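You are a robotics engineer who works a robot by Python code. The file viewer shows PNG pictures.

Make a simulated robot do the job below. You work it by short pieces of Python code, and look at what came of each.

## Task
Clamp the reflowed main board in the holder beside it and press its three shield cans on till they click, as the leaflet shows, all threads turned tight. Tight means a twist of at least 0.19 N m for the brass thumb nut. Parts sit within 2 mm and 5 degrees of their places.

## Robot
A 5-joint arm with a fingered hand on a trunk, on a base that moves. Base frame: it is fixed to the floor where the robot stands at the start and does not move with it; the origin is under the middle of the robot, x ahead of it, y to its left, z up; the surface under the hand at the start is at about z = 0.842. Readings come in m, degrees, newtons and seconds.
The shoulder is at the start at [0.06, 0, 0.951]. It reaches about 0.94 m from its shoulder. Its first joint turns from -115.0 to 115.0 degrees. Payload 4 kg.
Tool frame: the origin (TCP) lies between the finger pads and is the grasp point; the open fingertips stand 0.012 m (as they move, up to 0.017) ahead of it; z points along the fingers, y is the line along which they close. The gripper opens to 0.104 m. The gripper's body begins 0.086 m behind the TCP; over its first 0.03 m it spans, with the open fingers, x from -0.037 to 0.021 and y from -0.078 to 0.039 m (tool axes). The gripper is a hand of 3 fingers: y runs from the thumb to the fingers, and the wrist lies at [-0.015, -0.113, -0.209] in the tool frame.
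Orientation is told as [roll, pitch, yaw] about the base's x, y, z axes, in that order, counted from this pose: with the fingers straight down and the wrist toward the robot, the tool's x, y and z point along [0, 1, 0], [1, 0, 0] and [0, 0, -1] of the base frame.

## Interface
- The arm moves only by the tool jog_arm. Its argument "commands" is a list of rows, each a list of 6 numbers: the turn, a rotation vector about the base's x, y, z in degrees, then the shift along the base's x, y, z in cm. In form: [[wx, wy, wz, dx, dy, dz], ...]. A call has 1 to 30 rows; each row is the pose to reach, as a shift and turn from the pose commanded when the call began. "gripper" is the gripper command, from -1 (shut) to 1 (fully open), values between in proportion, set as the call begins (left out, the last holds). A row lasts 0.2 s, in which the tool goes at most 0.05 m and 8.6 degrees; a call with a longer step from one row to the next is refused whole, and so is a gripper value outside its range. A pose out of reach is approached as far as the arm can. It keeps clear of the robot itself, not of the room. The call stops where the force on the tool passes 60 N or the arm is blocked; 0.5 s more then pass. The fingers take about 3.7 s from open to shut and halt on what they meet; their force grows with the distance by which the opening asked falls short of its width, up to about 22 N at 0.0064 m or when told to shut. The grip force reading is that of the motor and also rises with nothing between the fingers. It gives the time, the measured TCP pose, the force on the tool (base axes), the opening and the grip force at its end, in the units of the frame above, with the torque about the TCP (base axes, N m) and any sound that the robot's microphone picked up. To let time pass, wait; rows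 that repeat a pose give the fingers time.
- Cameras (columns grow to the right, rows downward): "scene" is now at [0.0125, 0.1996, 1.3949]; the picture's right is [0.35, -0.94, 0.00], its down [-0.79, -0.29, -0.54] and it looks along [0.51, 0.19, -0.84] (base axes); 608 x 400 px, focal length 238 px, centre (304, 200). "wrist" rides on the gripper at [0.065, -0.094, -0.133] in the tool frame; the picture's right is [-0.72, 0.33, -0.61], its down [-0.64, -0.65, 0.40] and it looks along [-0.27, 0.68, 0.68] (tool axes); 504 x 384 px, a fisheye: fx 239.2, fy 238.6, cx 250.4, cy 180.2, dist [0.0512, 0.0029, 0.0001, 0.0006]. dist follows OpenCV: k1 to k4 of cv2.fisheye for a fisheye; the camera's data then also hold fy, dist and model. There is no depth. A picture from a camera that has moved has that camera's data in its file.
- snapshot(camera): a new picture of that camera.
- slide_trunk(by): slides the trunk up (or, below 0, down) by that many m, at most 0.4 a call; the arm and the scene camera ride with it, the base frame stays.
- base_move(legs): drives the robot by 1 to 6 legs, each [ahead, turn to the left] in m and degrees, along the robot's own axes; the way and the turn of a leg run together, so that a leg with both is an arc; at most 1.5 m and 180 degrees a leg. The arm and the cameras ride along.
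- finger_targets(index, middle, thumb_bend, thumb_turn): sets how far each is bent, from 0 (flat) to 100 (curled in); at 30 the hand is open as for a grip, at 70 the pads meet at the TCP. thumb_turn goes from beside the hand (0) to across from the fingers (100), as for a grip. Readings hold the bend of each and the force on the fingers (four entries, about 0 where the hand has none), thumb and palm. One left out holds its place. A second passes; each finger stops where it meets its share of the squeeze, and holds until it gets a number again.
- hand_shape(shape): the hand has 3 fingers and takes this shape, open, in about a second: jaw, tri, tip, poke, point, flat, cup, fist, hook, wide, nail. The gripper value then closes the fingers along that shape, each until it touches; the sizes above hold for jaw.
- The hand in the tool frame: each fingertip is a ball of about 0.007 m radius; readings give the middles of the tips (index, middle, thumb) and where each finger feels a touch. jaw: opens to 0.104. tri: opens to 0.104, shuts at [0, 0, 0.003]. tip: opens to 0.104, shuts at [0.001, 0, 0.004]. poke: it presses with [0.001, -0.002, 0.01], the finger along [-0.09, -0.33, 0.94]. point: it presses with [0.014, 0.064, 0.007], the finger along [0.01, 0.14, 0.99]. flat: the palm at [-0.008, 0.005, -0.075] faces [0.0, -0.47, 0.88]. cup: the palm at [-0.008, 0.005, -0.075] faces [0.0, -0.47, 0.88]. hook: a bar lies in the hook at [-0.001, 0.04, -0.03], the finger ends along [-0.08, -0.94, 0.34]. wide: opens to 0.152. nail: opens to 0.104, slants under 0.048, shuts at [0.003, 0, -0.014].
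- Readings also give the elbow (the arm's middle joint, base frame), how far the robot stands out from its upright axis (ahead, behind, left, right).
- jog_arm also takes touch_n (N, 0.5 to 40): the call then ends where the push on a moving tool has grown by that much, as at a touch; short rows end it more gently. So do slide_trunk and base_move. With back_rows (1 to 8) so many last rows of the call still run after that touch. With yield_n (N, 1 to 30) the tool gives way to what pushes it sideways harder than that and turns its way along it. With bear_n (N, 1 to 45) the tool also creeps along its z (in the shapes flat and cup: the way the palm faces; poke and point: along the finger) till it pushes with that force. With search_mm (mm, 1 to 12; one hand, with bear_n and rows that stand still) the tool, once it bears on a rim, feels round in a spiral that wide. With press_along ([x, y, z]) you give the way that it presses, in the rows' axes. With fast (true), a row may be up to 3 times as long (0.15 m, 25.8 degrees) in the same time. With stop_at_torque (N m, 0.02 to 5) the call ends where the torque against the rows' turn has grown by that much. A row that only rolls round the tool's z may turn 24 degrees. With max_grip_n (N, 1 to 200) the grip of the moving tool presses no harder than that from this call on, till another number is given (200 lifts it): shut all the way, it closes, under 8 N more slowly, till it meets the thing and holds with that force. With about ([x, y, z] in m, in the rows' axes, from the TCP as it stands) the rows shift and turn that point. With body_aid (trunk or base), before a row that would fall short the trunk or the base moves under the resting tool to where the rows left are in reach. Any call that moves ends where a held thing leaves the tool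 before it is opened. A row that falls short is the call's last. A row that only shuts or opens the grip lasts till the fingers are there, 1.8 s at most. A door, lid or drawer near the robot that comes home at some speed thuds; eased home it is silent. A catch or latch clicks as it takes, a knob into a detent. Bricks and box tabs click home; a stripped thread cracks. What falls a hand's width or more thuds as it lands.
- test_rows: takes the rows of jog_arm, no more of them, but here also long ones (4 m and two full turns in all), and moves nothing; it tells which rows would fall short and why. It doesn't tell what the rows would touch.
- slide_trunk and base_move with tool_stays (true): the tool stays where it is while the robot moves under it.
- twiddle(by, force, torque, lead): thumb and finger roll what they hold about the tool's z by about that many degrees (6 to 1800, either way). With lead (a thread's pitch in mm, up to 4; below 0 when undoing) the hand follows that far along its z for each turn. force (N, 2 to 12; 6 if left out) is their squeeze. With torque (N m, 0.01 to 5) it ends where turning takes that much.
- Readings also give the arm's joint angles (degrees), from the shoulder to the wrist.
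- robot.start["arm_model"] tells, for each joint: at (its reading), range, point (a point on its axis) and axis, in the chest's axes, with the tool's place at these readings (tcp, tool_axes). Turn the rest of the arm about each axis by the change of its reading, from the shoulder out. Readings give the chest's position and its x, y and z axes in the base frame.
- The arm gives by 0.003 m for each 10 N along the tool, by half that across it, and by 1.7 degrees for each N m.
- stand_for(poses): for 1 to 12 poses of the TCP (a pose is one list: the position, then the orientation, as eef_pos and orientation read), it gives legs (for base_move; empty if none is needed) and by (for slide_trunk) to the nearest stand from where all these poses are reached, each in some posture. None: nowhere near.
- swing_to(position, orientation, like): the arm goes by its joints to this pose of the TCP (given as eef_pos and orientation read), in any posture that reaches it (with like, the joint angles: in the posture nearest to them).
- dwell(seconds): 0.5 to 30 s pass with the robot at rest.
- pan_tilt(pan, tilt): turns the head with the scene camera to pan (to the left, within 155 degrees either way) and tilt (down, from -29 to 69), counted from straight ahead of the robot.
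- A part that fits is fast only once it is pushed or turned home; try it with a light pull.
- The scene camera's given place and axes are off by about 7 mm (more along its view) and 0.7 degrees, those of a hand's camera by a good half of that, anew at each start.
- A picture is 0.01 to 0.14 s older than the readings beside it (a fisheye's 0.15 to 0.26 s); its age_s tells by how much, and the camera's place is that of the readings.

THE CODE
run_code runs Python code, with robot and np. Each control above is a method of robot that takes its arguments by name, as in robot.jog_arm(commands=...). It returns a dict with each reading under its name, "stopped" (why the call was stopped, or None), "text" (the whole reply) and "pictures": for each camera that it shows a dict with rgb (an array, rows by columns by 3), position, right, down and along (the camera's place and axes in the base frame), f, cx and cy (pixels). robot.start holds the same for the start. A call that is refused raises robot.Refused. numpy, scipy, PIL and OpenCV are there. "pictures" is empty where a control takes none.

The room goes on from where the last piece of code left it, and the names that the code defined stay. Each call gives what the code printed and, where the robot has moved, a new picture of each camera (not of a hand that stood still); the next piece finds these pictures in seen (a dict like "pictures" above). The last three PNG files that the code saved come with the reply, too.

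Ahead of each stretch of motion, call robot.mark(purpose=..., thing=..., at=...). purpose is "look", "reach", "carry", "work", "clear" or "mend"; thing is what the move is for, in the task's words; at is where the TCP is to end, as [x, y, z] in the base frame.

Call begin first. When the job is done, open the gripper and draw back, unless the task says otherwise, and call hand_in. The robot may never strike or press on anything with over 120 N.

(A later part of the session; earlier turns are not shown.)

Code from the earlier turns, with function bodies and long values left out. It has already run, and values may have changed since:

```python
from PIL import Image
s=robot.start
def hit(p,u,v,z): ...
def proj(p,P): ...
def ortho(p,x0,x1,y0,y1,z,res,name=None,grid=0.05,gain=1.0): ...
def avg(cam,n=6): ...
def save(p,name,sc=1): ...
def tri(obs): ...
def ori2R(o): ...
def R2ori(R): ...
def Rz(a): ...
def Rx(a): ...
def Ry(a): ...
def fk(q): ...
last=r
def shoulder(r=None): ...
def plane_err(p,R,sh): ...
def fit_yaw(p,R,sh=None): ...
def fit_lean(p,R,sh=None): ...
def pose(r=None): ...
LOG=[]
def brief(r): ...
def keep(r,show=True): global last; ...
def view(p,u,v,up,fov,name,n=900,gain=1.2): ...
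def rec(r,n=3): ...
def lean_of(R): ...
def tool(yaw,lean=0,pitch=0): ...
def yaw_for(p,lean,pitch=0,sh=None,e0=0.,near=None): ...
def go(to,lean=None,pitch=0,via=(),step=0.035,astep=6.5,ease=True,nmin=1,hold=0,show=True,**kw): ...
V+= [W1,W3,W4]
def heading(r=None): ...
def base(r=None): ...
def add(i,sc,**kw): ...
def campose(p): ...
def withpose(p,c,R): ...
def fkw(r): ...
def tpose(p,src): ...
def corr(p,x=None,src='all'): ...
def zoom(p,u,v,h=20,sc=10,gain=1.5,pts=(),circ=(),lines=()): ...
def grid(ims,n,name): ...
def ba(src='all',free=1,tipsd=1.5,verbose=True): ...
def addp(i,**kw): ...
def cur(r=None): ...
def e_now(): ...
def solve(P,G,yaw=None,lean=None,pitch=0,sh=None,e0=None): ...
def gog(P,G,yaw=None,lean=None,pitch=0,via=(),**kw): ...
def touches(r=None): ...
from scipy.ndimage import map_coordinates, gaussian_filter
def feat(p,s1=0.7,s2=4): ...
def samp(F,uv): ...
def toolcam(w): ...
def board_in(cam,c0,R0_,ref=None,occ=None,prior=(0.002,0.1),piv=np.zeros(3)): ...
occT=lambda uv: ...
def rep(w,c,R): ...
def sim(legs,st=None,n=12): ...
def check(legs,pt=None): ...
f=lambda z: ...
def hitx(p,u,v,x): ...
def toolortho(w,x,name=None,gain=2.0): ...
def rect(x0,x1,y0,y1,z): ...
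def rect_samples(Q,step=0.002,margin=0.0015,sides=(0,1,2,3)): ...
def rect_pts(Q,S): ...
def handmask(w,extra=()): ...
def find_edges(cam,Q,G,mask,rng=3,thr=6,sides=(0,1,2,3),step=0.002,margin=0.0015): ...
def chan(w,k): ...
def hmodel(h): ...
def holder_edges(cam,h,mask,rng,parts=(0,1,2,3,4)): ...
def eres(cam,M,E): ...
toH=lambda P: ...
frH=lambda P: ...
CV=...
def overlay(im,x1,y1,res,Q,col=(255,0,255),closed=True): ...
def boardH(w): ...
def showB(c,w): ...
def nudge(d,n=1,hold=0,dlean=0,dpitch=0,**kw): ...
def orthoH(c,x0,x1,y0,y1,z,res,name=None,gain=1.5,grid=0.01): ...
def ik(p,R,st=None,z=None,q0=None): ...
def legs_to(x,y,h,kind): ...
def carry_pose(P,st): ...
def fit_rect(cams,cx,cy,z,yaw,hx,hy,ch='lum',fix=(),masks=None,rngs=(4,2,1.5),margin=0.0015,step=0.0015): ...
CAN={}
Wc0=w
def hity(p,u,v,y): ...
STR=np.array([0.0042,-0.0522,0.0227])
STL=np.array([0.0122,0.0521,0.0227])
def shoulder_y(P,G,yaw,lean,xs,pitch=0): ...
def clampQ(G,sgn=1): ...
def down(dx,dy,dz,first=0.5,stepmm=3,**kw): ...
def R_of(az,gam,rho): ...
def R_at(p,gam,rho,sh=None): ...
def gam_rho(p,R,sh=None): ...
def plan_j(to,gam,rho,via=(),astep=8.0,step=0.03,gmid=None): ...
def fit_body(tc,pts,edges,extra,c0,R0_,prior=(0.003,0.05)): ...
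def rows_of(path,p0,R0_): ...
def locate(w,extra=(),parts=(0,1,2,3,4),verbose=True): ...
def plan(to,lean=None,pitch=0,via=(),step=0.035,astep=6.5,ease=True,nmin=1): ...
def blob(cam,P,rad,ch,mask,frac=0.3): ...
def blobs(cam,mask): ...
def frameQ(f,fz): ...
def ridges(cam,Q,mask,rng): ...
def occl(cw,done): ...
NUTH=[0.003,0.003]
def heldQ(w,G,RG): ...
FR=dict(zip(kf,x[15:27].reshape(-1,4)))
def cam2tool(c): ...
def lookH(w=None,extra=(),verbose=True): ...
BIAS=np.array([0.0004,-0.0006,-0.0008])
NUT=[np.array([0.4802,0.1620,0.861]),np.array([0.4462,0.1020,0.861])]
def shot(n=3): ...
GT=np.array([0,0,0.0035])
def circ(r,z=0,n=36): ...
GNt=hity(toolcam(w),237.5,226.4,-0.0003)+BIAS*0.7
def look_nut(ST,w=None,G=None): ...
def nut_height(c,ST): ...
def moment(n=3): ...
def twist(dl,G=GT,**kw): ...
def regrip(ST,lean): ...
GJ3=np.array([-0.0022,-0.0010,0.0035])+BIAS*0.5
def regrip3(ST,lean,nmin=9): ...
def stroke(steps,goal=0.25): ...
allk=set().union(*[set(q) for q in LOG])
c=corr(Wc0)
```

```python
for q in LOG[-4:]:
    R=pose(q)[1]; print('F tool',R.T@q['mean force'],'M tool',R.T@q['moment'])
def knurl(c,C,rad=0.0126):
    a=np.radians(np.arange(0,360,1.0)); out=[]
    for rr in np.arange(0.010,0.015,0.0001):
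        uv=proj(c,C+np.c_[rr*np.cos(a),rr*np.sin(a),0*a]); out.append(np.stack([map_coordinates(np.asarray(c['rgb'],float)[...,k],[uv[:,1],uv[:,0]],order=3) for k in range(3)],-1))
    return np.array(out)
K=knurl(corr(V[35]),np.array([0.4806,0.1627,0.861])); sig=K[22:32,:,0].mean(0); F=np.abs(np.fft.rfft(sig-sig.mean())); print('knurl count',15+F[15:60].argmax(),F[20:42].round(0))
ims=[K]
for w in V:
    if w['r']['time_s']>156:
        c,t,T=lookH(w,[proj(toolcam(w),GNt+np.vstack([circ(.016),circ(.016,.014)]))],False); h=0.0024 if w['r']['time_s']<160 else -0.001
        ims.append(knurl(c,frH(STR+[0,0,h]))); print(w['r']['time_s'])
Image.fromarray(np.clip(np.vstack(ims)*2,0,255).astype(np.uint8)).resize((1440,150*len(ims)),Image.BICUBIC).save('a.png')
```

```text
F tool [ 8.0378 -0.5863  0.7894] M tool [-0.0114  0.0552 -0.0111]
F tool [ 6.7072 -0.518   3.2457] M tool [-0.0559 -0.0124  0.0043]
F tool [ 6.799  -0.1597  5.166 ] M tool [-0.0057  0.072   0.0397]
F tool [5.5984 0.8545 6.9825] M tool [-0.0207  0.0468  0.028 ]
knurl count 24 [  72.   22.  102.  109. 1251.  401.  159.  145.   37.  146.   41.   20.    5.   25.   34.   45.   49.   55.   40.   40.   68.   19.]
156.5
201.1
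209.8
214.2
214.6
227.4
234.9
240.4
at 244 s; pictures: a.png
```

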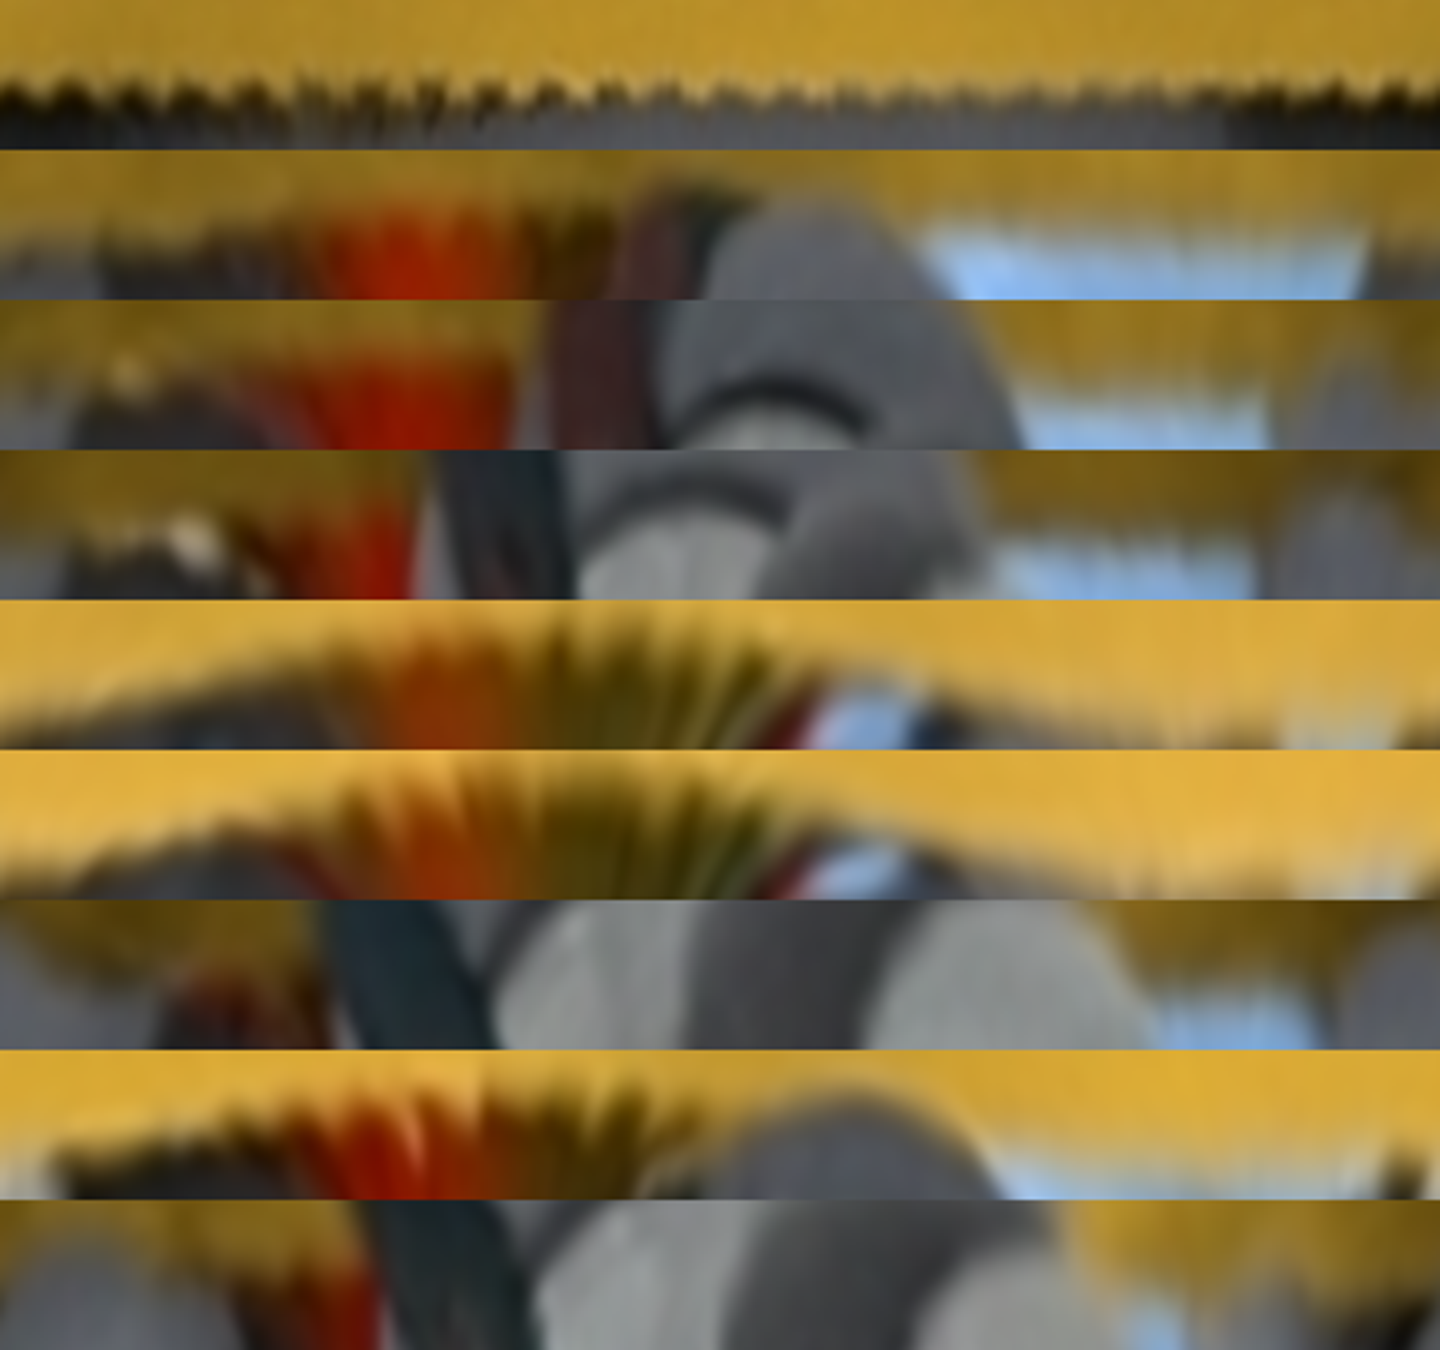

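```python
def twist(dl,G=GT,per=1.5,**kw):
    p,R=cur(); y,pi,l=lean_of(R); P=p+R@G; e0=plane_err(p,R,shoulder()); n=max(1,int(np.ceil(abs(dl)/per))); path=[]
    for a in np.linspace(0,dl,n+1)[1:]:
        t,yy,_=solve(P,G,lean=l+a,pitch=pi,e0=e0); path.append((t,tool(yy,l+a,pi)))
    rows=[[float(v) for v in q] for q in rows_of(path,p,R)]; ax=np.array(rows[-1][:3]); print('axis',ax/np.linalg.norm(ax))
    return keep(robot.jog_arm(commands=rows,**kw))
keep(robot.jog_arm(commands=[[0,0,0,0,0,-0.2]],gripper=-0.35),False)
GJ3=np.array([-0.0005,-0.0015,0.0035])
regrip3(STR,-14,nmin=2)
keep(robot.jog_arm(commands=[[0]*6]*3))
r=twist(21,GJ3,per=3,stop_at_torque=0.22); print(moment(3)); touches()
```

```text
G at [0.4803 0.3287 0.883 ] yaw,pitch,lean [ -4.7   -0.19 -14.13]
   locate n 266 ['sNL', 'tri'] med 0.051 tcp shift [ 0.16 -0.81 -0.84]
   grip centre off [-0.6473 -1.056  -0.6392] [[0.0094, 0.0235, 0.0033], [-0.009, 0.0239, 0.0045], [0.0002, -0.0242, 0.0035]]
   locate n 270 ['sFL', 'sNL', 'tri'] med 0.052 tcp shift [-0.93 -1.73 -0.95]
   grip centre off [-0.3876  0.0002  0.1544]
time_s 249.7 | stopped None | eef_pos [0.4837, 0.3317, 0.8869] | orientation [-14.0, -0.2, -4.6] | force [-0.7, 0.7, 0.7] | moment [-0.02, 0.0, 0.03] | finger_gap 0.0188 | grasp_force 14.9 | bend [67.0, 65.0, 61.0, 100.0] | finger forces [5.3, 8.4, 0.1, 0.0, 13.2, 0.0] | fingertips [[0.008, 0.0115, 0.0032], [-0.0084, 0.0142, 0.0038], [0.001, -0.0183, 0.0026]] | joint angles [-68.0, 6.0, 0.0, 122.6, 0.0, 12.0, -22.3] | robot x, y, heading [0.0277, 0.5776, -90.2] | chest position [0.0275, 0.579, 0.9519]
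   EXTRA {'mean force': [0.24, 0.3, 0.08], 'touch': [[0.0039, 0.0093, 0.0042], [-0.0087, 0.0095, 0.003], [-0.0015, -0.0134, 0.0024]], "joints allow a turn about the tool's z of": [0.0, 0.0]}
time_s 250.4 | stopped None | eef_pos [0.4837, 0.3317, 0.887] | orientation [-14.0, -0.2, -4.6] | force [-0.8, 1.4, -0.7] | moment [0.01, 0.01, 0.0] | finger_gap 0.0181 | grasp_force 15.9 | bend [67.0, 65.0, 61.0, 100.0] | finger forces [5.5, 7.7, 0.0, 0.0, 13.0, 0.0] | fingertips [[0.0081, 0.0116, 0.0032], [-0.0084, 0.0142, 0.0038], [0.0007, -0.0183, 0.0021]] | joint angles [-68.0, 6.0, 0.0, 122.6, 0.0, 12.0, -22.3] | robot x, y, heading [0.0277, 0.5776, -90.2] | chest position [0.0275, 0.579, 0.952]
   EXTRA {'mean force': [-0.71, 1.24, 0.14], 'touch': [[0.0054, 0.0085, 0.0035], [-0.0079, 0.0102, 0.0023], [-0.0009, -0.0132, 0.0027]], "joints allow a turn about the tool's z of": [0.0, 0.0]}
axis [ 0.5551 -0.1959 -0.8084]
time_s 253.2 | stopped None | eef_pos [0.4833, 0.3297, 0.8873] | orientation [6.8, -0.3, -34.0] | force [0.1, 2.4, -1.0] | moment [-0.04, -0.07, 0.27] | finger_gap 0.0149 | grasp_force 22.4 | bend [67.0, 65.0, 62.0, 100.0] | finger forces [11.2, 10.9, 0.0, 0.0, 20.4, 0.1] | fingertips [[0.0089, 0.0127, 0.0028], [-0.0095, 0.0142, 0.0024], [-0.0027, -0.017, 0.0018]] | joint angles [-65.4, 6.2, 0.0, 122.4, 0.0, 13.7, 11.3] | robot x, y, heading [0.0277, 0.5777, -90.2] | chest position [0.0275, 0.5793, 0.952]
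   EXTRA {'touch': [[0.0054, 0.0096, 0.0035], [-0.0088, 0.0097, 0.003], [-0.0018, -0.0134, 0.0027]], "joints allow a turn about the tool's z of": [0.0, 0.0]}
(array([-0.0475, -0.0225,  0.265 ]), array([ 0.1475,  1.585 , -0.19  ]), [0.27, 0.28, 0.25, 0.26])
   touch world [0.4939 0.3307 0.8854] rel. to tip (world axes, mm) [-4.9873 -0.4284  0.1148]
   touch world [0.4869 0.3175 0.8834] rel. to tip (world axes, mm) [-3.0224  2.6723 -0.2525]
   touch world [0.4716 0.3373 0.8839] rel. to tip (world axes, mm) [ 3.7696 -1.0315 -1.1473]
at 255 s; pictures: scene, wrist
```

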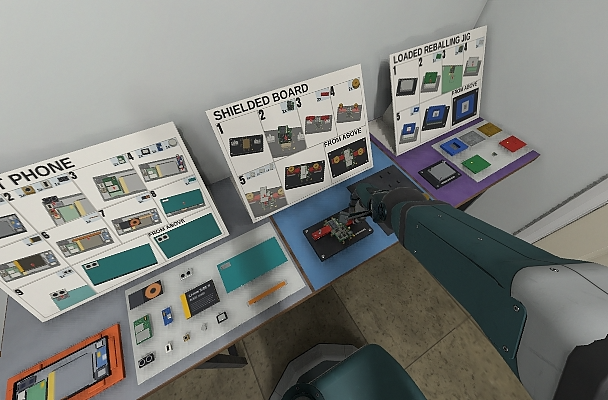

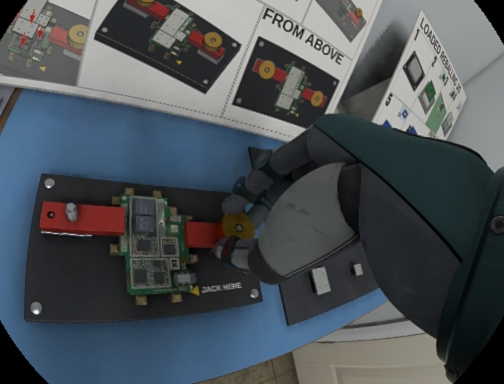

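```python
robot.mark(purpose='clear',thing='first brass thumb nut',at=list(cur()[0]+[0,0,0.02]))
keep(robot.jog_arm(commands=[[0]*6],gripper=-0.3),False)
robot.mark(purpose='reach',thing='second brass thumb nut',at=list(NUT[1]))
p=cur()[0]; r=gog(NUT[1]+[0,0,0.03],GT,lean=0,via=[p+[0,0,0.035],p+[0,-0.02,0.035]],step=0.03,gripper=0.6,show=False)
keep(robot.hand_shape(shape='tip'),False)
w=shot(); cw=corr(w)
def dark_centre(c,P,rad=0.006):
    g=np.arange(-rad,rad,0.0001); X,Y=np.meshgrid(g,g); uv=proj(c,P+np.stack([X,Y,0*X],-1)); I=map_coordinates(chan(c,'red'),[uv[...,1],uv[...,0]],order=1)
    m=(I<(np.percentile(I,80)+I.min())/2)&(np.hypot(X,Y)<rad); return P+[X[m].mean(),Y[m].mean(),0],np.sqrt(m.sum()/np.pi)*0.1
Pn,rad=dark_centre(cw,NUT[1]); print(Pn,rad); assert 2.3<rad<3.8
Pn=(Pn+NUT[1])/2; Pn[2]=0.8565
r=gog(Pn,GT,lean=0,nmin=9,gripper=-0.25,hold=1,show=False); touches()
r=keep(robot.jog_arm(commands=[[0]*6]*2,gripper=-1,max_grip_n=10)); touches()
robot.mark(purpose='carry',thing='second brass thumb nut',at=list(frH(STL+[0,0,0.003])))
r=gog(frH(STL+[0,0,0.0135]),GT,lean=0,via=[Pn+[0,0,0.06],Pn+[0,0.02,0.07],frH(STL+[0,-0.04,0.04]),frH(STL+[0,0,0.035])],step=0.03,hold=1); touches()
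w=shot(); grid([zoom(w,234,222,30,12,1.8)],1,'a.png'); c,t,T,e=look_nut(STL,w)
```

```text
G at [0.4464 0.1027 0.8914] yaw,pitch,lean [-46.25  -0.01   0.03]
[0.4469 0.1028 0.861 ] 2.837823130579125
   G at [0.4465 0.1019 0.857 ] yaw,pitch,lean [-46.21  -0.11  -0.04]
time_s 265.7 | stopped None | eef_pos [0.4459, 0.1008, 0.8594] | orientation [0.0, -0.1, -46.2] | force [-0.7, 0.1, -0.9] | moment [-0.02, -0.01, -0.03] | finger_gap 0.0231 | grasp_force 4.7 | bend [62.0, 98.0, 61.0, 100.0] | finger forces [3.8, 0.0, 0.0, 0.0, 3.8, 0.1] | fingertips [[0.0012, 0.0168, 0.0045], [-0.0079, -0.0038, -0.0549], [0.0008, -0.0193, 0.0019]] | joint angles [-44.1, 23.3, 0.0, 102.7, 0.0, 16.8, 0.0] | robot x, y, heading [0.0277, 0.5776, -90.2] | chest position [0.0275, 0.5789, 0.952]
   EXTRA {'mean force': [0.02, -0.09, 0.06], 'touch': [[0.0013, 0.012, 0.0033], None, [-0.0009, -0.013, 0.0017]], "joints allow a turn about the tool's z of": [0.0, 0.0]}
   touch world [0.4559 0.094  0.8577] rel. to tip (world axes, mm) [-3.2511  3.5373  1.1867]
   touch world [0.437  0.1105 0.8592] rel. to tip (world axes, mm) [ 3.132  -5.7239  0.2185]
time_s 271.0 | stopped None | eef_pos [0.4876, 0.432, 0.9043] | orientation [0.3, 0.2, -12.5] | force [0.6, 0.6, -0.2] | moment [-0.04, 0.02, 0.0] | finger_gap 0.0198 | grasp_force 4.5 | bend [62.0, 99.0, 62.0, 100.0] | finger forces [3.6, 0.0, 0.1, 0.0, 3.6, 0.1] | fingertips [[-0.0001, 0.0176, 0.0038], [-0.0082, -0.0027, -0.0574], [0.0004, -0.019, 0.0026]] | joint angles [-78.0, 1.3, 0.0, 124.3, 0.0, 17.6, 0.3] | robot x, y, heading [0.0277, 0.5776, -90.2] | chest position [0.0274, 0.5789, 0.952]
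   EXTRA {'touch': [[0.0006, 0.0114, 0.0042], None, [-0.0004, -0.0121, 0.0037]], "joints allow a turn about the tool's z of": [0.0, 0.0]}
   G at [0.4873 0.4332 0.9005] yaw,pitch,lean [-12.56   0.21   0.22]
   touch world [0.4986 0.4313 0.8998] rel. to tip (world axes, mm) [-5.9003  2.0337 -0.3749]
   touch world [0.4754 0.4355 0.9003] rel. to tip (world axes, mm) [ 6.5577 -2.2768 -1.128 ]
   locate n 114 ['sFL', 'sNL', 'sNR'] med 0.05 tcp shift [ 0.66  0.09 -0.23]
nut top - stud top (mm) [ 0.1106 -0.4685 17.654 ] [-12.62   0.2    0.21]
at 271 s; pictures: scene, wrist, a.png, c.png
```

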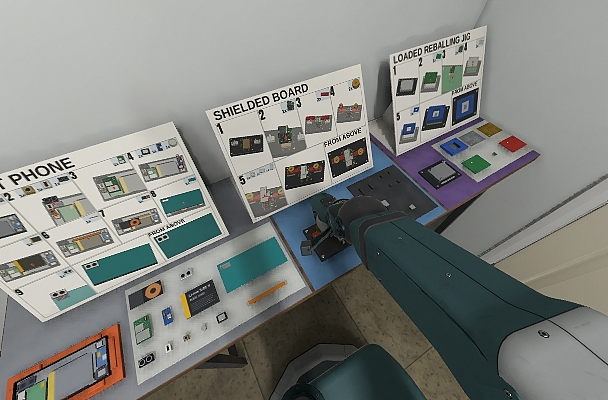

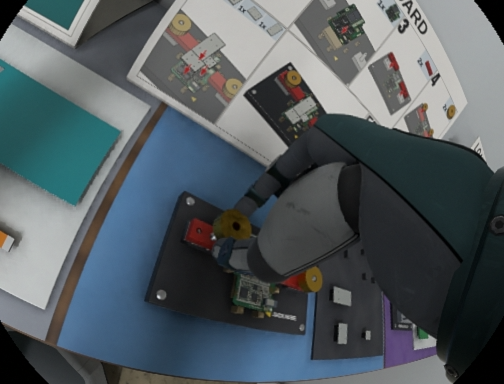

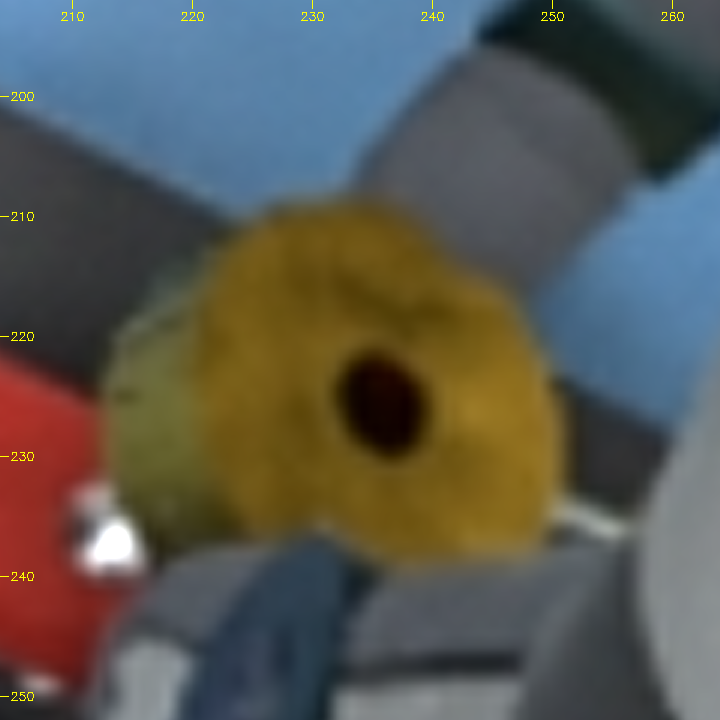

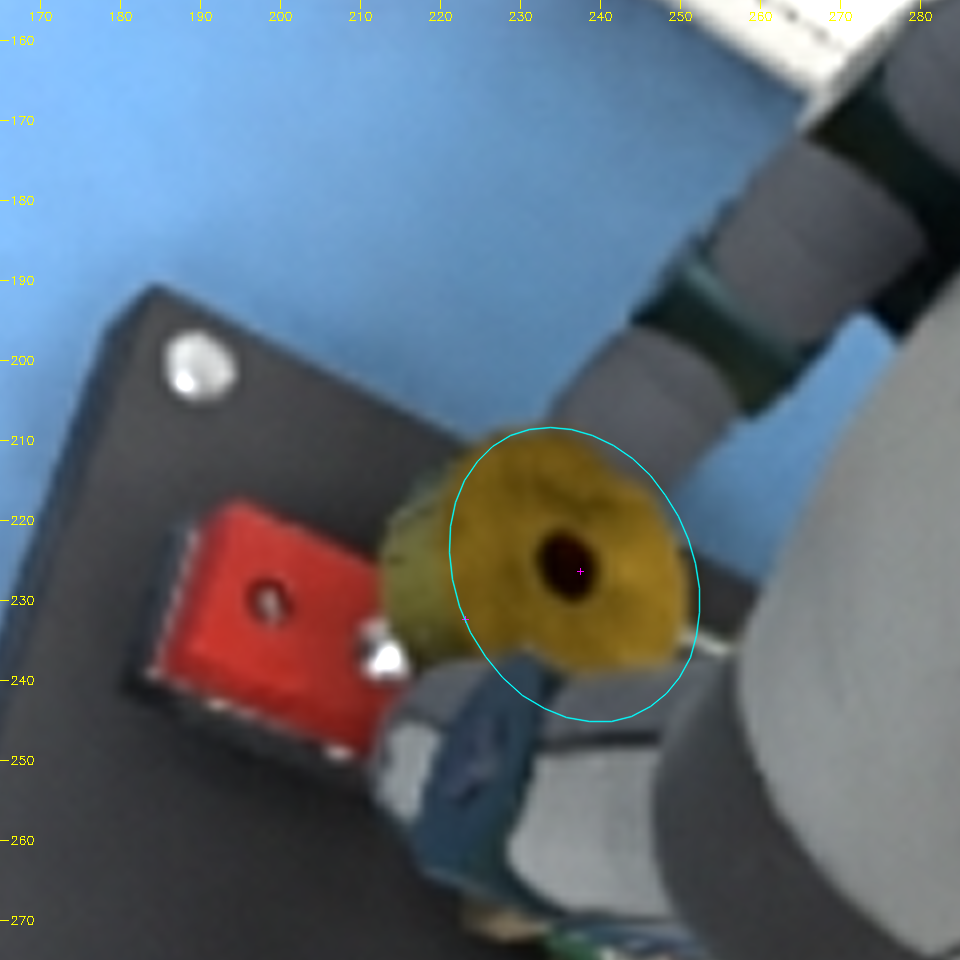

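```python
GNt=hity(toolcam(w),235.9,225.7,-0.0003)+BIAS*0.9; c,t,T,e=look_nut(STL,w)
r=down(-e[0],-e[1],e[2]-3.0,touch_n=3,stepmm=2); touches(); NUTH[1]=0.013; c,t,T,e=look_nut(STL); h=nut_height(c,STL); print(h)
if e[2]<5.5 and h<6:
    robot.mark(purpose='work',thing='second brass thumb nut',at=list(t-[0,0,0.005]))
    r=down(0,0,0.9,first=0.5,touch_n=4)
    r=keep(robot.twiddle(by=1400,force=8,torque=0.12,lead=1.3))
    c,t,T,e=look_nut(STL); print(nut_height(c,STL))
```

```text
locate n 115 ['sFL', 'sNL', 'sNR'] med 0.05 tcp shift [ 0.66  0.1  -0.21]
nut top - stud top (mm) [ 0.2635  0.6799 17.2995] [-12.62   0.19   0.21]
time_s 273.5 | stopped stopped in row 8: the force on the tool changed by as much as was asked; the commanded pose now lies on the row's line, as far along as the tool got | eef_pos [0.4869, 0.4324, 0.8901] | orientation [0.3, 0.2, -12.6] | force [-0.1, 0.6, 1.4] | moment [0.0, -0.02, 0.0] | finger_gap 0.021 | grasp_force 5.7 | bend [62.0, 100.0, 61.0, 100.0] | finger forces [5.4, 0.0, 0.0, 0.0, 5.2, 0.1] | fingertips [[0.0, 0.0159, 0.0041], [-0.0096, -0.0021, -0.058], [0.0004, -0.019, 0.0026]] | joint angles [-77.9, 2.6, 0.0, 125.2, 0.0, 15.4, 0.3] | robot x, y, heading [0.0277, 0.5776, -90.2] | chest position [0.0274, 0.579, 0.952]
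   EXTRA {'touch': [[0.0012, 0.0116, 0.004], None, [-0.0014, -0.0134, 0.0029]], "joints allow a turn about the tool's z of": [0.0, 0.0], 'stopped in row 8': "the force on the tool changed by as much as was asked; the commanded pose now lies on the row's line, as far along as the tool got"}
   touch world [0.4994 0.4314 0.887 ] rel. to tip (world axes, mm) [-3.9336  2.1101  0.1199]
   touch world [0.4745 0.4343 0.8882] rel. to tip (world axes, mm) [ 5.0705 -2.9788 -0.3268]
   locate n 115 ['sFL', 'sNL', 'sNR'] med 0.055 tcp shift [ 0.04  0.07 -0.93]
nut top - stud top (mm) [0.1225 0.1489 3.647 ] [-12.68   0.2    0.25]
3.6
time_s 274.4 | stopped None | eef_pos [0.4864, 0.4321, 0.89] | orientation [0.3, 0.2, -12.6] | force [1.5, -1.2, 2.9] | moment [0.0, -0.01, -0.01] | finger_gap 0.021 | grasp_force 8.2 | bend [62.0, 99.0, 62.0, 100.0] | finger forces [6.1, 0.1, 0.0, 0.0, 4.8, 0.0] | fingertips [[0.0006, 0.0178, 0.0047], [-0.0087, -0.0029, -0.0575], [-0.0004, -0.0181, 0.0025]] | joint angles [-77.9, 2.5, 0.0, 125.4, 0.0, 15.3, 0.3] | robot x, y, heading [0.0277, 0.5776, -90.2] | chest position [0.0274, 0.5789, 0.952]
   EXTRA {'touch': [[0.0007, 0.0119, 0.004], None, [-0.0004, -0.0115, 0.0037]], "joints allow a turn about the tool's z of": [0.0, 0.0]}
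time_s 332.4 | stopped the wrist has no room to roll | eef_pos [0.4871, 0.4315, 0.8851] | orientation [0.3, 0.2, -12.5] | force [1.8, -0.8, 1.4] | moment [-0.01, 0.01, 0.0] | finger_gap 0.0196 | grasp_force 9.4 | bend [62.0, 100.0, 62.0, 100.0] | finger forces [9.5, 0.1, 0.0, 0.1, 7.8, 0.0] | fingertips [[-0.0006, 0.0162, 0.0044], [-0.0075, -0.0034, -0.0571], [-0.0004, -0.0181, 0.0025]] | joint angles [-77.9, 3.1, 0.0, 125.7, 0.0, 14.4, 0.3] | robot x, y, heading [0.0277, 0.5776, -90.2] | chest position [0.0276, 0.5789, 0.952]
   EXTRA {'mean force': [1.36, -0.48, 0.4], 'touch': [[-0.0003, 0.0118, 0.0033], None, [-0.0006, -0.0119, 0.003]], 'fingers rolled': 1187.0, 'strokes': 27}
   locate n 114 ['sFL', 'sNL', 'sNR'] med 0.05 tcp shift [ 0.32  0.13 -1.31]
nut top - stud top (mm) [-0.169  -0.0825 -2.2785] [-12.71   0.23   0.26]
-0.3
at 332 s; pictures: scene, wrist, c.png
```

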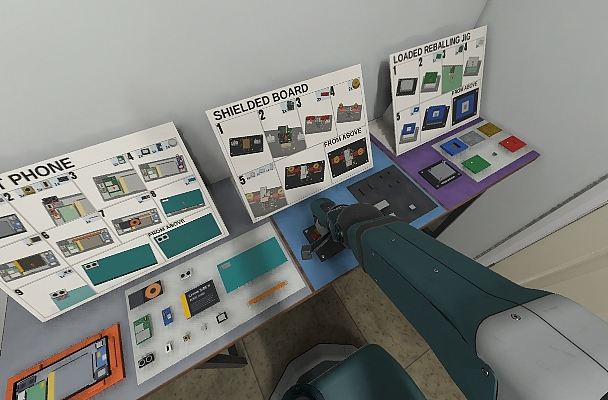

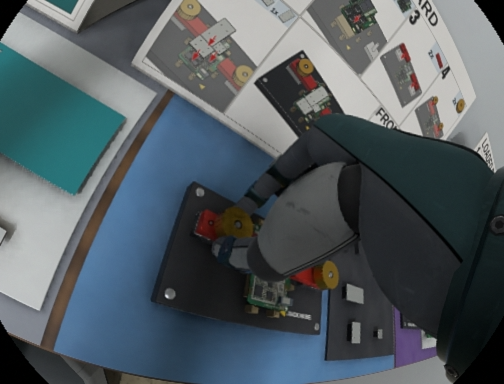

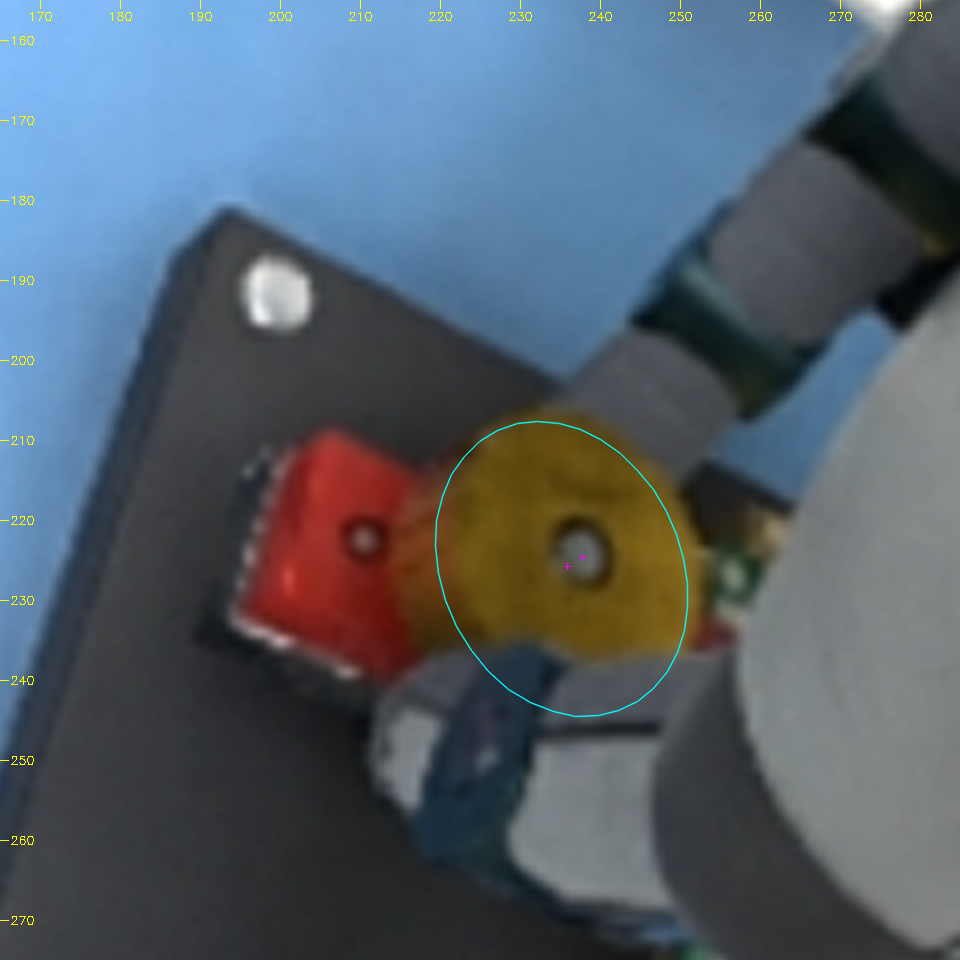

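```python
keep(robot.jog_arm(commands=[[0]*6],gripper=-0.4),False)
gog(frH(STL+[0,0,0.010]),GJ3,lean=-15,astep=8,via=[cur()[0]+[0,0,0.008]],show=False)
keep(robot.hand_shape(shape='tri'),False)
for k in range(2):
    regrip3(STL,-15,nmin=9 if k==0 else 2)
    r=twist(26,GJ3,per=3,stop_at_torque=0.22); M,F,z=moment(3); print('TORQUE',M,F,z); touches()
    if M[2]>0.235 or k==1: break
    keep(robot.jog_arm(commands=[[0]*6],gripper=-0.35),False)
c,t,T,e=look_nut(STL); print(nut_height(c,STL))
```

```text
G at [0.4877 0.4331 0.898 ] yaw,pitch,lean [  8.93   0.2  -15.07]
   G at [0.4872 0.434  0.882 ] yaw,pitch,lean [  9.02   0.18 -15.08]
   locate n 116 ['sFL', 'sNL', 'sNR'] med 0.056 tcp shift [ 0.54 -0.49 -1.79]
   grip centre off [ 0.675   0.0388 -2.6221] [[0.0092, 0.0229, 0.0042], [-0.009, 0.0235, 0.0038], [0.0005, -0.0254, 0.0029]]
   locate n 117 ['sFL', 'sNL', 'sNR'] med 0.061 tcp shift [ 1.63 -1.02 -3.26]
   grip centre off [ 0.886   0.1143 -1.2149]
time_s 340.2 | stopped None | eef_pos [0.488, 0.4355, 0.8865] | orientation [-15.0, 0.2, 9.0] | force [-0.4, 1.4, -0.4] | moment [0.03, 0.0, 0.02] | finger_gap 0.0182 | grasp_force 15.6 | bend [66.0, 64.0, 62.0, 100.0] | finger forces [6.2, 7.1, 0.0, 0.0, 13.0, 0.1] | fingertips [[0.009, 0.0122, 0.0026], [-0.0094, 0.0151, 0.0044], [-0.0002, -0.0181, 0.0035]] | joint angles [-80.3, 2.2, 0.0, 127.0, 0.0, 11.5, -24.2] | robot x, y, heading [0.0277, 0.5776, -90.2] | chest position [0.0275, 0.579, 0.952]
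   EXTRA {'mean force': [0.14, 0.26, -0.17], 'touch': [[0.0066, 0.0088, 0.0038], [-0.0072, 0.0101, 0.0035], [-0.0011, -0.0133, 0.0035]], "joints allow a turn about the tool's z of": [0.0, 0.0]}
axis [ 0.5815 -0.0957 -0.8079]
time_s 343.4 | stopped None | eef_pos [0.4887, 0.4335, 0.8873] | orientation [10.7, -0.2, -27.4] | force [2.4, 1.6, 0.7] | moment [-0.05, -0.02, 0.24] | finger_gap 0.0147 | grasp_force 22.0 | bend [66.0, 65.0, 62.0, 100.0] | finger forces [13.0, 11.1, 0.0, 0.1, 19.8, 0.0] | fingertips [[0.0074, 0.0118, 0.0038], [-0.0096, 0.0143, 0.0037], [-0.0016, -0.0181, 0.0031]] | joint angles [-76.9, 1.9, 0.0, 128.0, 0.0, 11.6, 17.4] | robot x, y, heading [0.0277, 0.5776, -90.2] | chest position [0.0276, 0.5792, 0.952]
   EXTRA {'touch': [[0.0065, 0.0096, 0.0028], [-0.0062, 0.0102, 0.0043], [-0.002, -0.0123, 0.0027]], "joints allow a turn about the tool's z of": [0.0, 0.0]}
TORQUE [-0.07   -0.0375  0.26  ] [0.88   1.545  0.2325] [0.24, 0.3, 0.27, 0.23]
   touch world [0.4994 0.4368 0.885 ] rel. to tip (world axes, mm) [-4.1277  1.159  -0.2811]
   touch world [0.4935 0.4239 0.8826] rel. to tip (world axes, mm) [-3.3633  3.9498  0.3571]
   touch world [0.4769 0.4406 0.8846] rel. to tip (world axes, mm) [ 4.2128 -1.656  -0.8123]
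   locate n 105 ['sFL', 'sNR'] med 0.05 tcp shift [ 0.46 -0.24 -0.89]
nut top - stud top (mm) [1.0525 1.3955 0.3779] [-27.39  -0.2   10.79]
-1.3
at 345 s; pictures: scene, wrist, c.png
```

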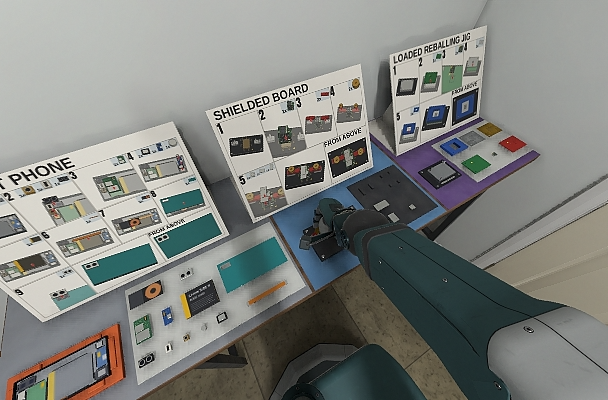

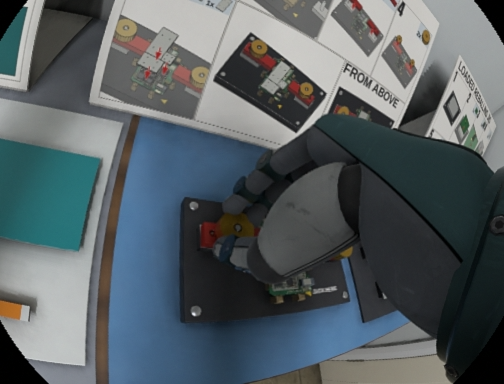

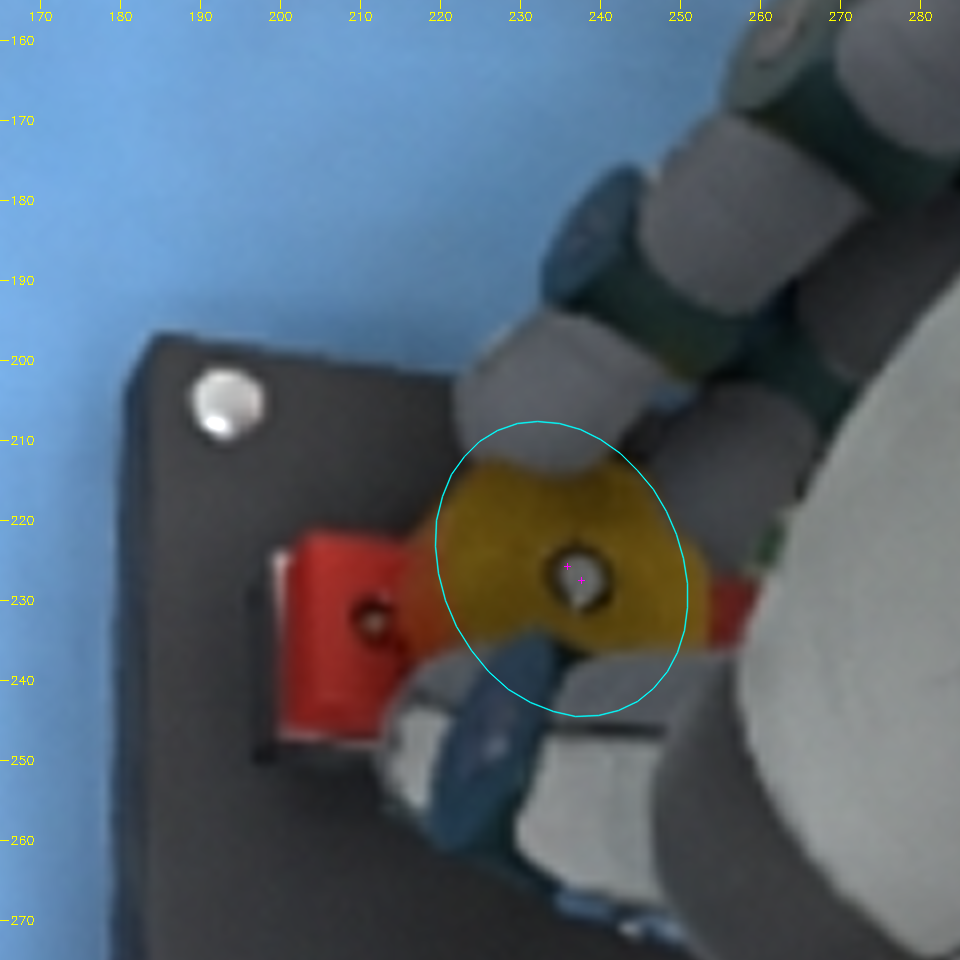

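```python
robot.mark(purpose='clear',thing='second brass thumb nut',at=list(cur()[0]+[0,0,0.03]))
keep(robot.jog_arm(commands=[[0]*6],gripper=-0.3),False)
GC=np.array([-0.0025,0,-0.0068]); sh=shoulder()
for k in CAN:
    for l in(23,25,27,29,31):
        P=np.r_[CAN[k][:2],0.855]; ys=shoulder_y(P,GC,-88.9,l,sh[0]); R=tool(-88.9,l); yp=shoulder_y(frH(np.r_[FR[k][:2],0.003]),GC,1.3,l,sh[0]+0.014)
        print(k,l,'pick base y %.3f'%(ys+.06),ik(P-R@GC,R,(sh[0],ys+.06,-90),q0=[-30,50,50,30,40])[0],'place shoulder y %.3f'%yp)
robot.mark(purpose='reach',thing='small shield can',at=[0.4387,0.1555,0.85])
p=cur()[0]; r=go([0.50,0.33,0.925],20,0,via=[p+[0,0,0.045],p+[0,-0.02,0.045]],gripper=0.0,hold=1,show=False)
c,t,T=lookH(); CB3=c; save(c,'a.png',2.2)
grid([zoom(CV[8],172,295,30,10,2.5),zoom(CV[7],165,335,50,6,2.5)],2,'b.png')
```

```text
big 23 pick base y 1.071 [-28.4  80.9  12.3  27.7  37.3] place shoulder y 0.112
big 25 pick base y 1.011 [-30.4  77.9  12.3  42.7  38.2] place shoulder y 0.091
big 27 pick base y 0.960 [-32.2  59.3  47.   29.1  40.3] place shoulder y 0.071
big 29 pick base y 0.916 [-33.9  50.1  64.8  19.4  42.6] place shoulder y 0.050
big 31 pick base y 0.877 [-35.5  44.   76.6  12.6  45. ] place shoulder y 0.030
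mid 23 pick base y 0.980 [-28.5  59.7  45.2  32.5  35.2] place shoulder y 0.126
mid 25 pick base y 0.927 [-30.4  48.1  67.2  21.1  37.8] place shoulder y 0.106
mid 27 pick base y 0.881 [-32.2  40.9  80.7  13.7  40.3] place shoulder y 0.087
mid 29 pick base y 0.841 [-33.9  35.6  90.7   8.   42.6] place shoulder y 0.068
mid 31 pick base y 0.807 [-35.5  31.5  98.6   3.1  45. ] place shoulder y 0.049
small 23 pick base y 0.914 [-28.5  60.8  43.1  33.4  35.2] place shoulder y 0.103
small 25 pick base y 0.860 [-30.4  48.8  66.   21.6  37.8] place shoulder y 0.082
small 27 pick base y 0.814 [-32.2  41.4  79.8  14.1  40.3] place shoulder y 0.062
small 29 pick base y 0.774 [-33.9  36.1  90.    8.3  42.6] place shoulder y 0.043
small 31 pick base y 0.740 [-35.5  31.9  97.9   3.4  45. ] place shoulder y 0.023
   locate n 284 ['sFR', 'tri'] med 0.049 tcp shift [ 0.41  0.16 -0.38]
at 348 s; pictures: scene, wrist, a.png, b.png
```

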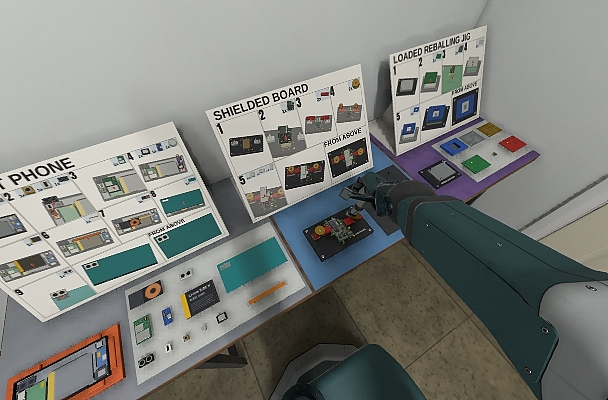

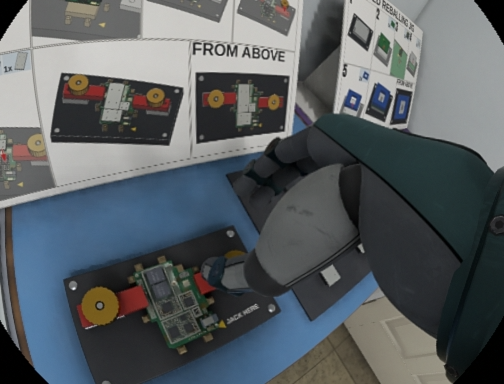

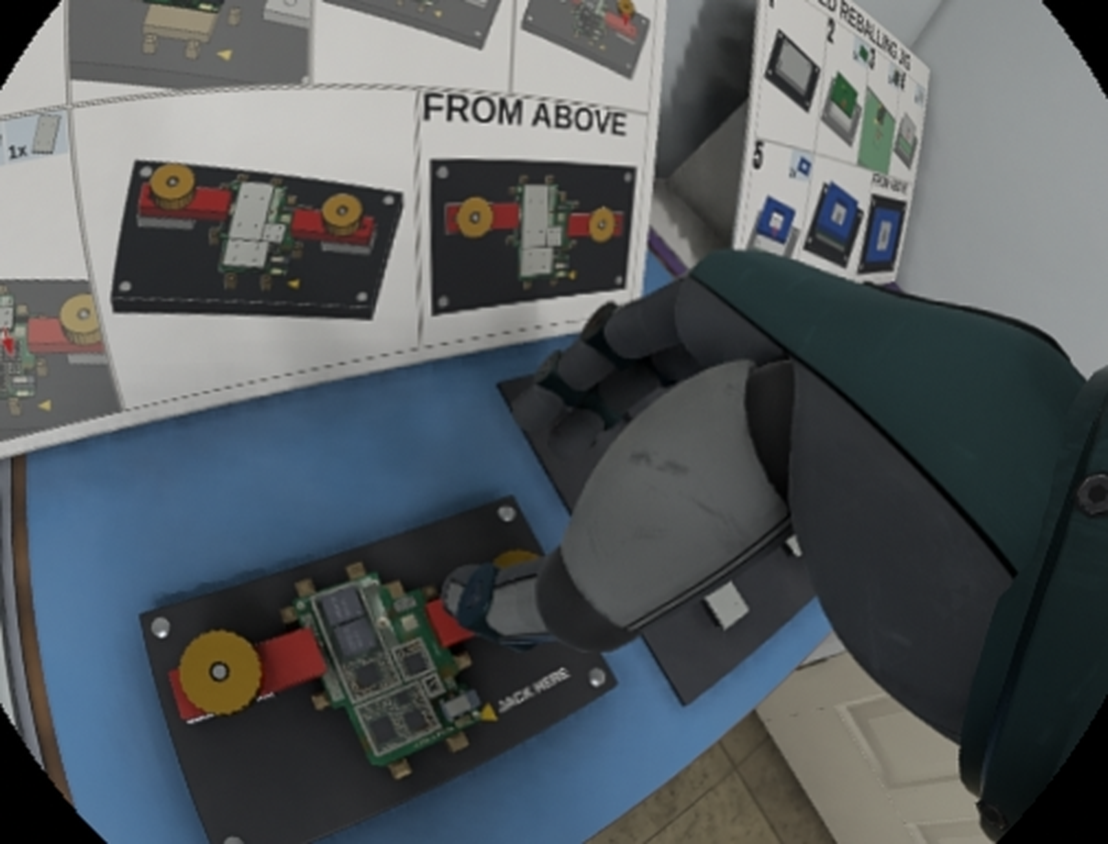

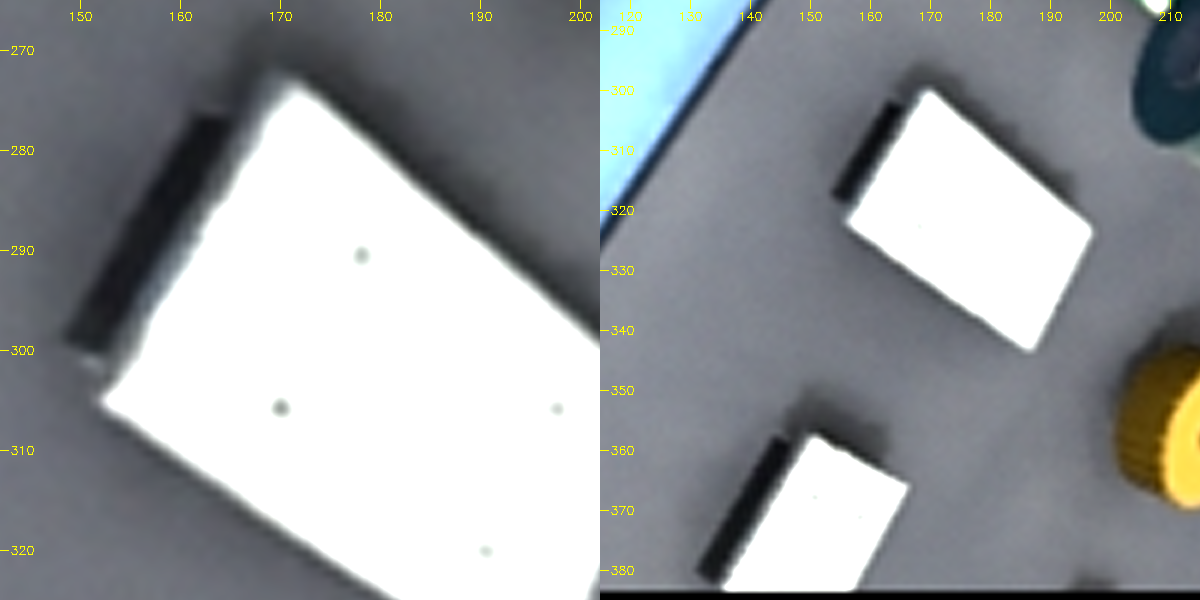

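```python
keep(robot.hand_shape(shape='nail'),False)
legs=[[float(base()[1]-0.86),0]]; check(legs)
r=keep(robot.base_move(legs=legs)); print(heading(),base())
Pc=np.r_[CAN['small'][:2],0.8555]
r=gog(Pc+[0,0,0.012],GC,yaw=-88.9,via=[Pc+[0.01,0.15,0.075],Pc+[0,0.02,0.06]],gripper=-0.62,hold=1)
keep(robot.pan_tilt(pan=30,tilt=45),False)
w=shot(); cw=corr(w)
x,Q=fit_rect([cw],*CAN['small'][:2],0.856,1.1,0.0065,0.007,fix=(2,))
grid([zoom(cw,225,225,45,10,1.6,lines=[proj(cw,Q)])],1,'a.png')
```

```text
end [  0.0291   0.86   -90.3209] hand end [0.5015 0.6121 0.9229] hand x 0.5 0.502 y 0.354 0.612 chest clear 0.108 leg clear 0.076 wall 0.686
time_s 351.4 | stopped None | eef_pos [0.5015, 0.6077, 0.9225] | orientation [19.7, 0.3, -49.8] | force [0.7, 0.0, -0.5] | moment [0.0, 0.01, -0.04] | finger_gap 0.092 | grasp_force 0.0 | bend [31.0, 93.0, 34.0, 97.0] | finger forces [0.0, 0.0, 0.0, 0.0, 0.0, 0.0] | fingertips [[-0.0004, 0.0582, 0.0018], [-0.0091, -0.0041, -0.0475], [-0.0005, -0.0587, 0.0018]] | joint angles [-65.2, 3.6, 0.0, 121.3, 0.0, 14.1, 30.9] | robot x, y, heading [0.0272, 0.8594, -90.7] | chest position [0.0296, 0.8584, 0.9504]
-90.60164373729269 [0.0296 0.8584]
time_s 356.6 | stopped None | eef_pos [0.4434, 0.1545, 0.8627] | orientation [24.9, -0.1, -88.9] | force [-0.7, -0.5, 0.0] | moment [0.03, 0.02, 0.01] | finger_gap 0.0191 | grasp_force 0.0 | bend [72.0, 93.0, 50.0, 100.0] | finger forces [0.0, 0.0, 0.0, 0.0, 0.1, 0.0] | fingertips [[0.0036, 0.0172, -0.013], [-0.0091, -0.0041, -0.0475], [0.0024, -0.0171, -0.0141]] | joint angles [-30.9, 47.5, 0.0, 66.0, 0.0, 22.8, 37.7] | robot x, y, heading [0.0272, 0.8592, -90.7] | chest position [0.0297, 0.858, 0.9504]
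   EXTRA {"joints allow a turn about the tool's z of": [0.0, 0.0]}
   G at [0.4384 0.1546 0.8674] yaw,pitch,lean [-88.92  -0.13  24.99]
rect [0.4387 0.1555 0.856 ] yaw 1.10 size [13. 14.] n 6 med 0.0
at 358 s; pictures: scene, wrist, a.png
```

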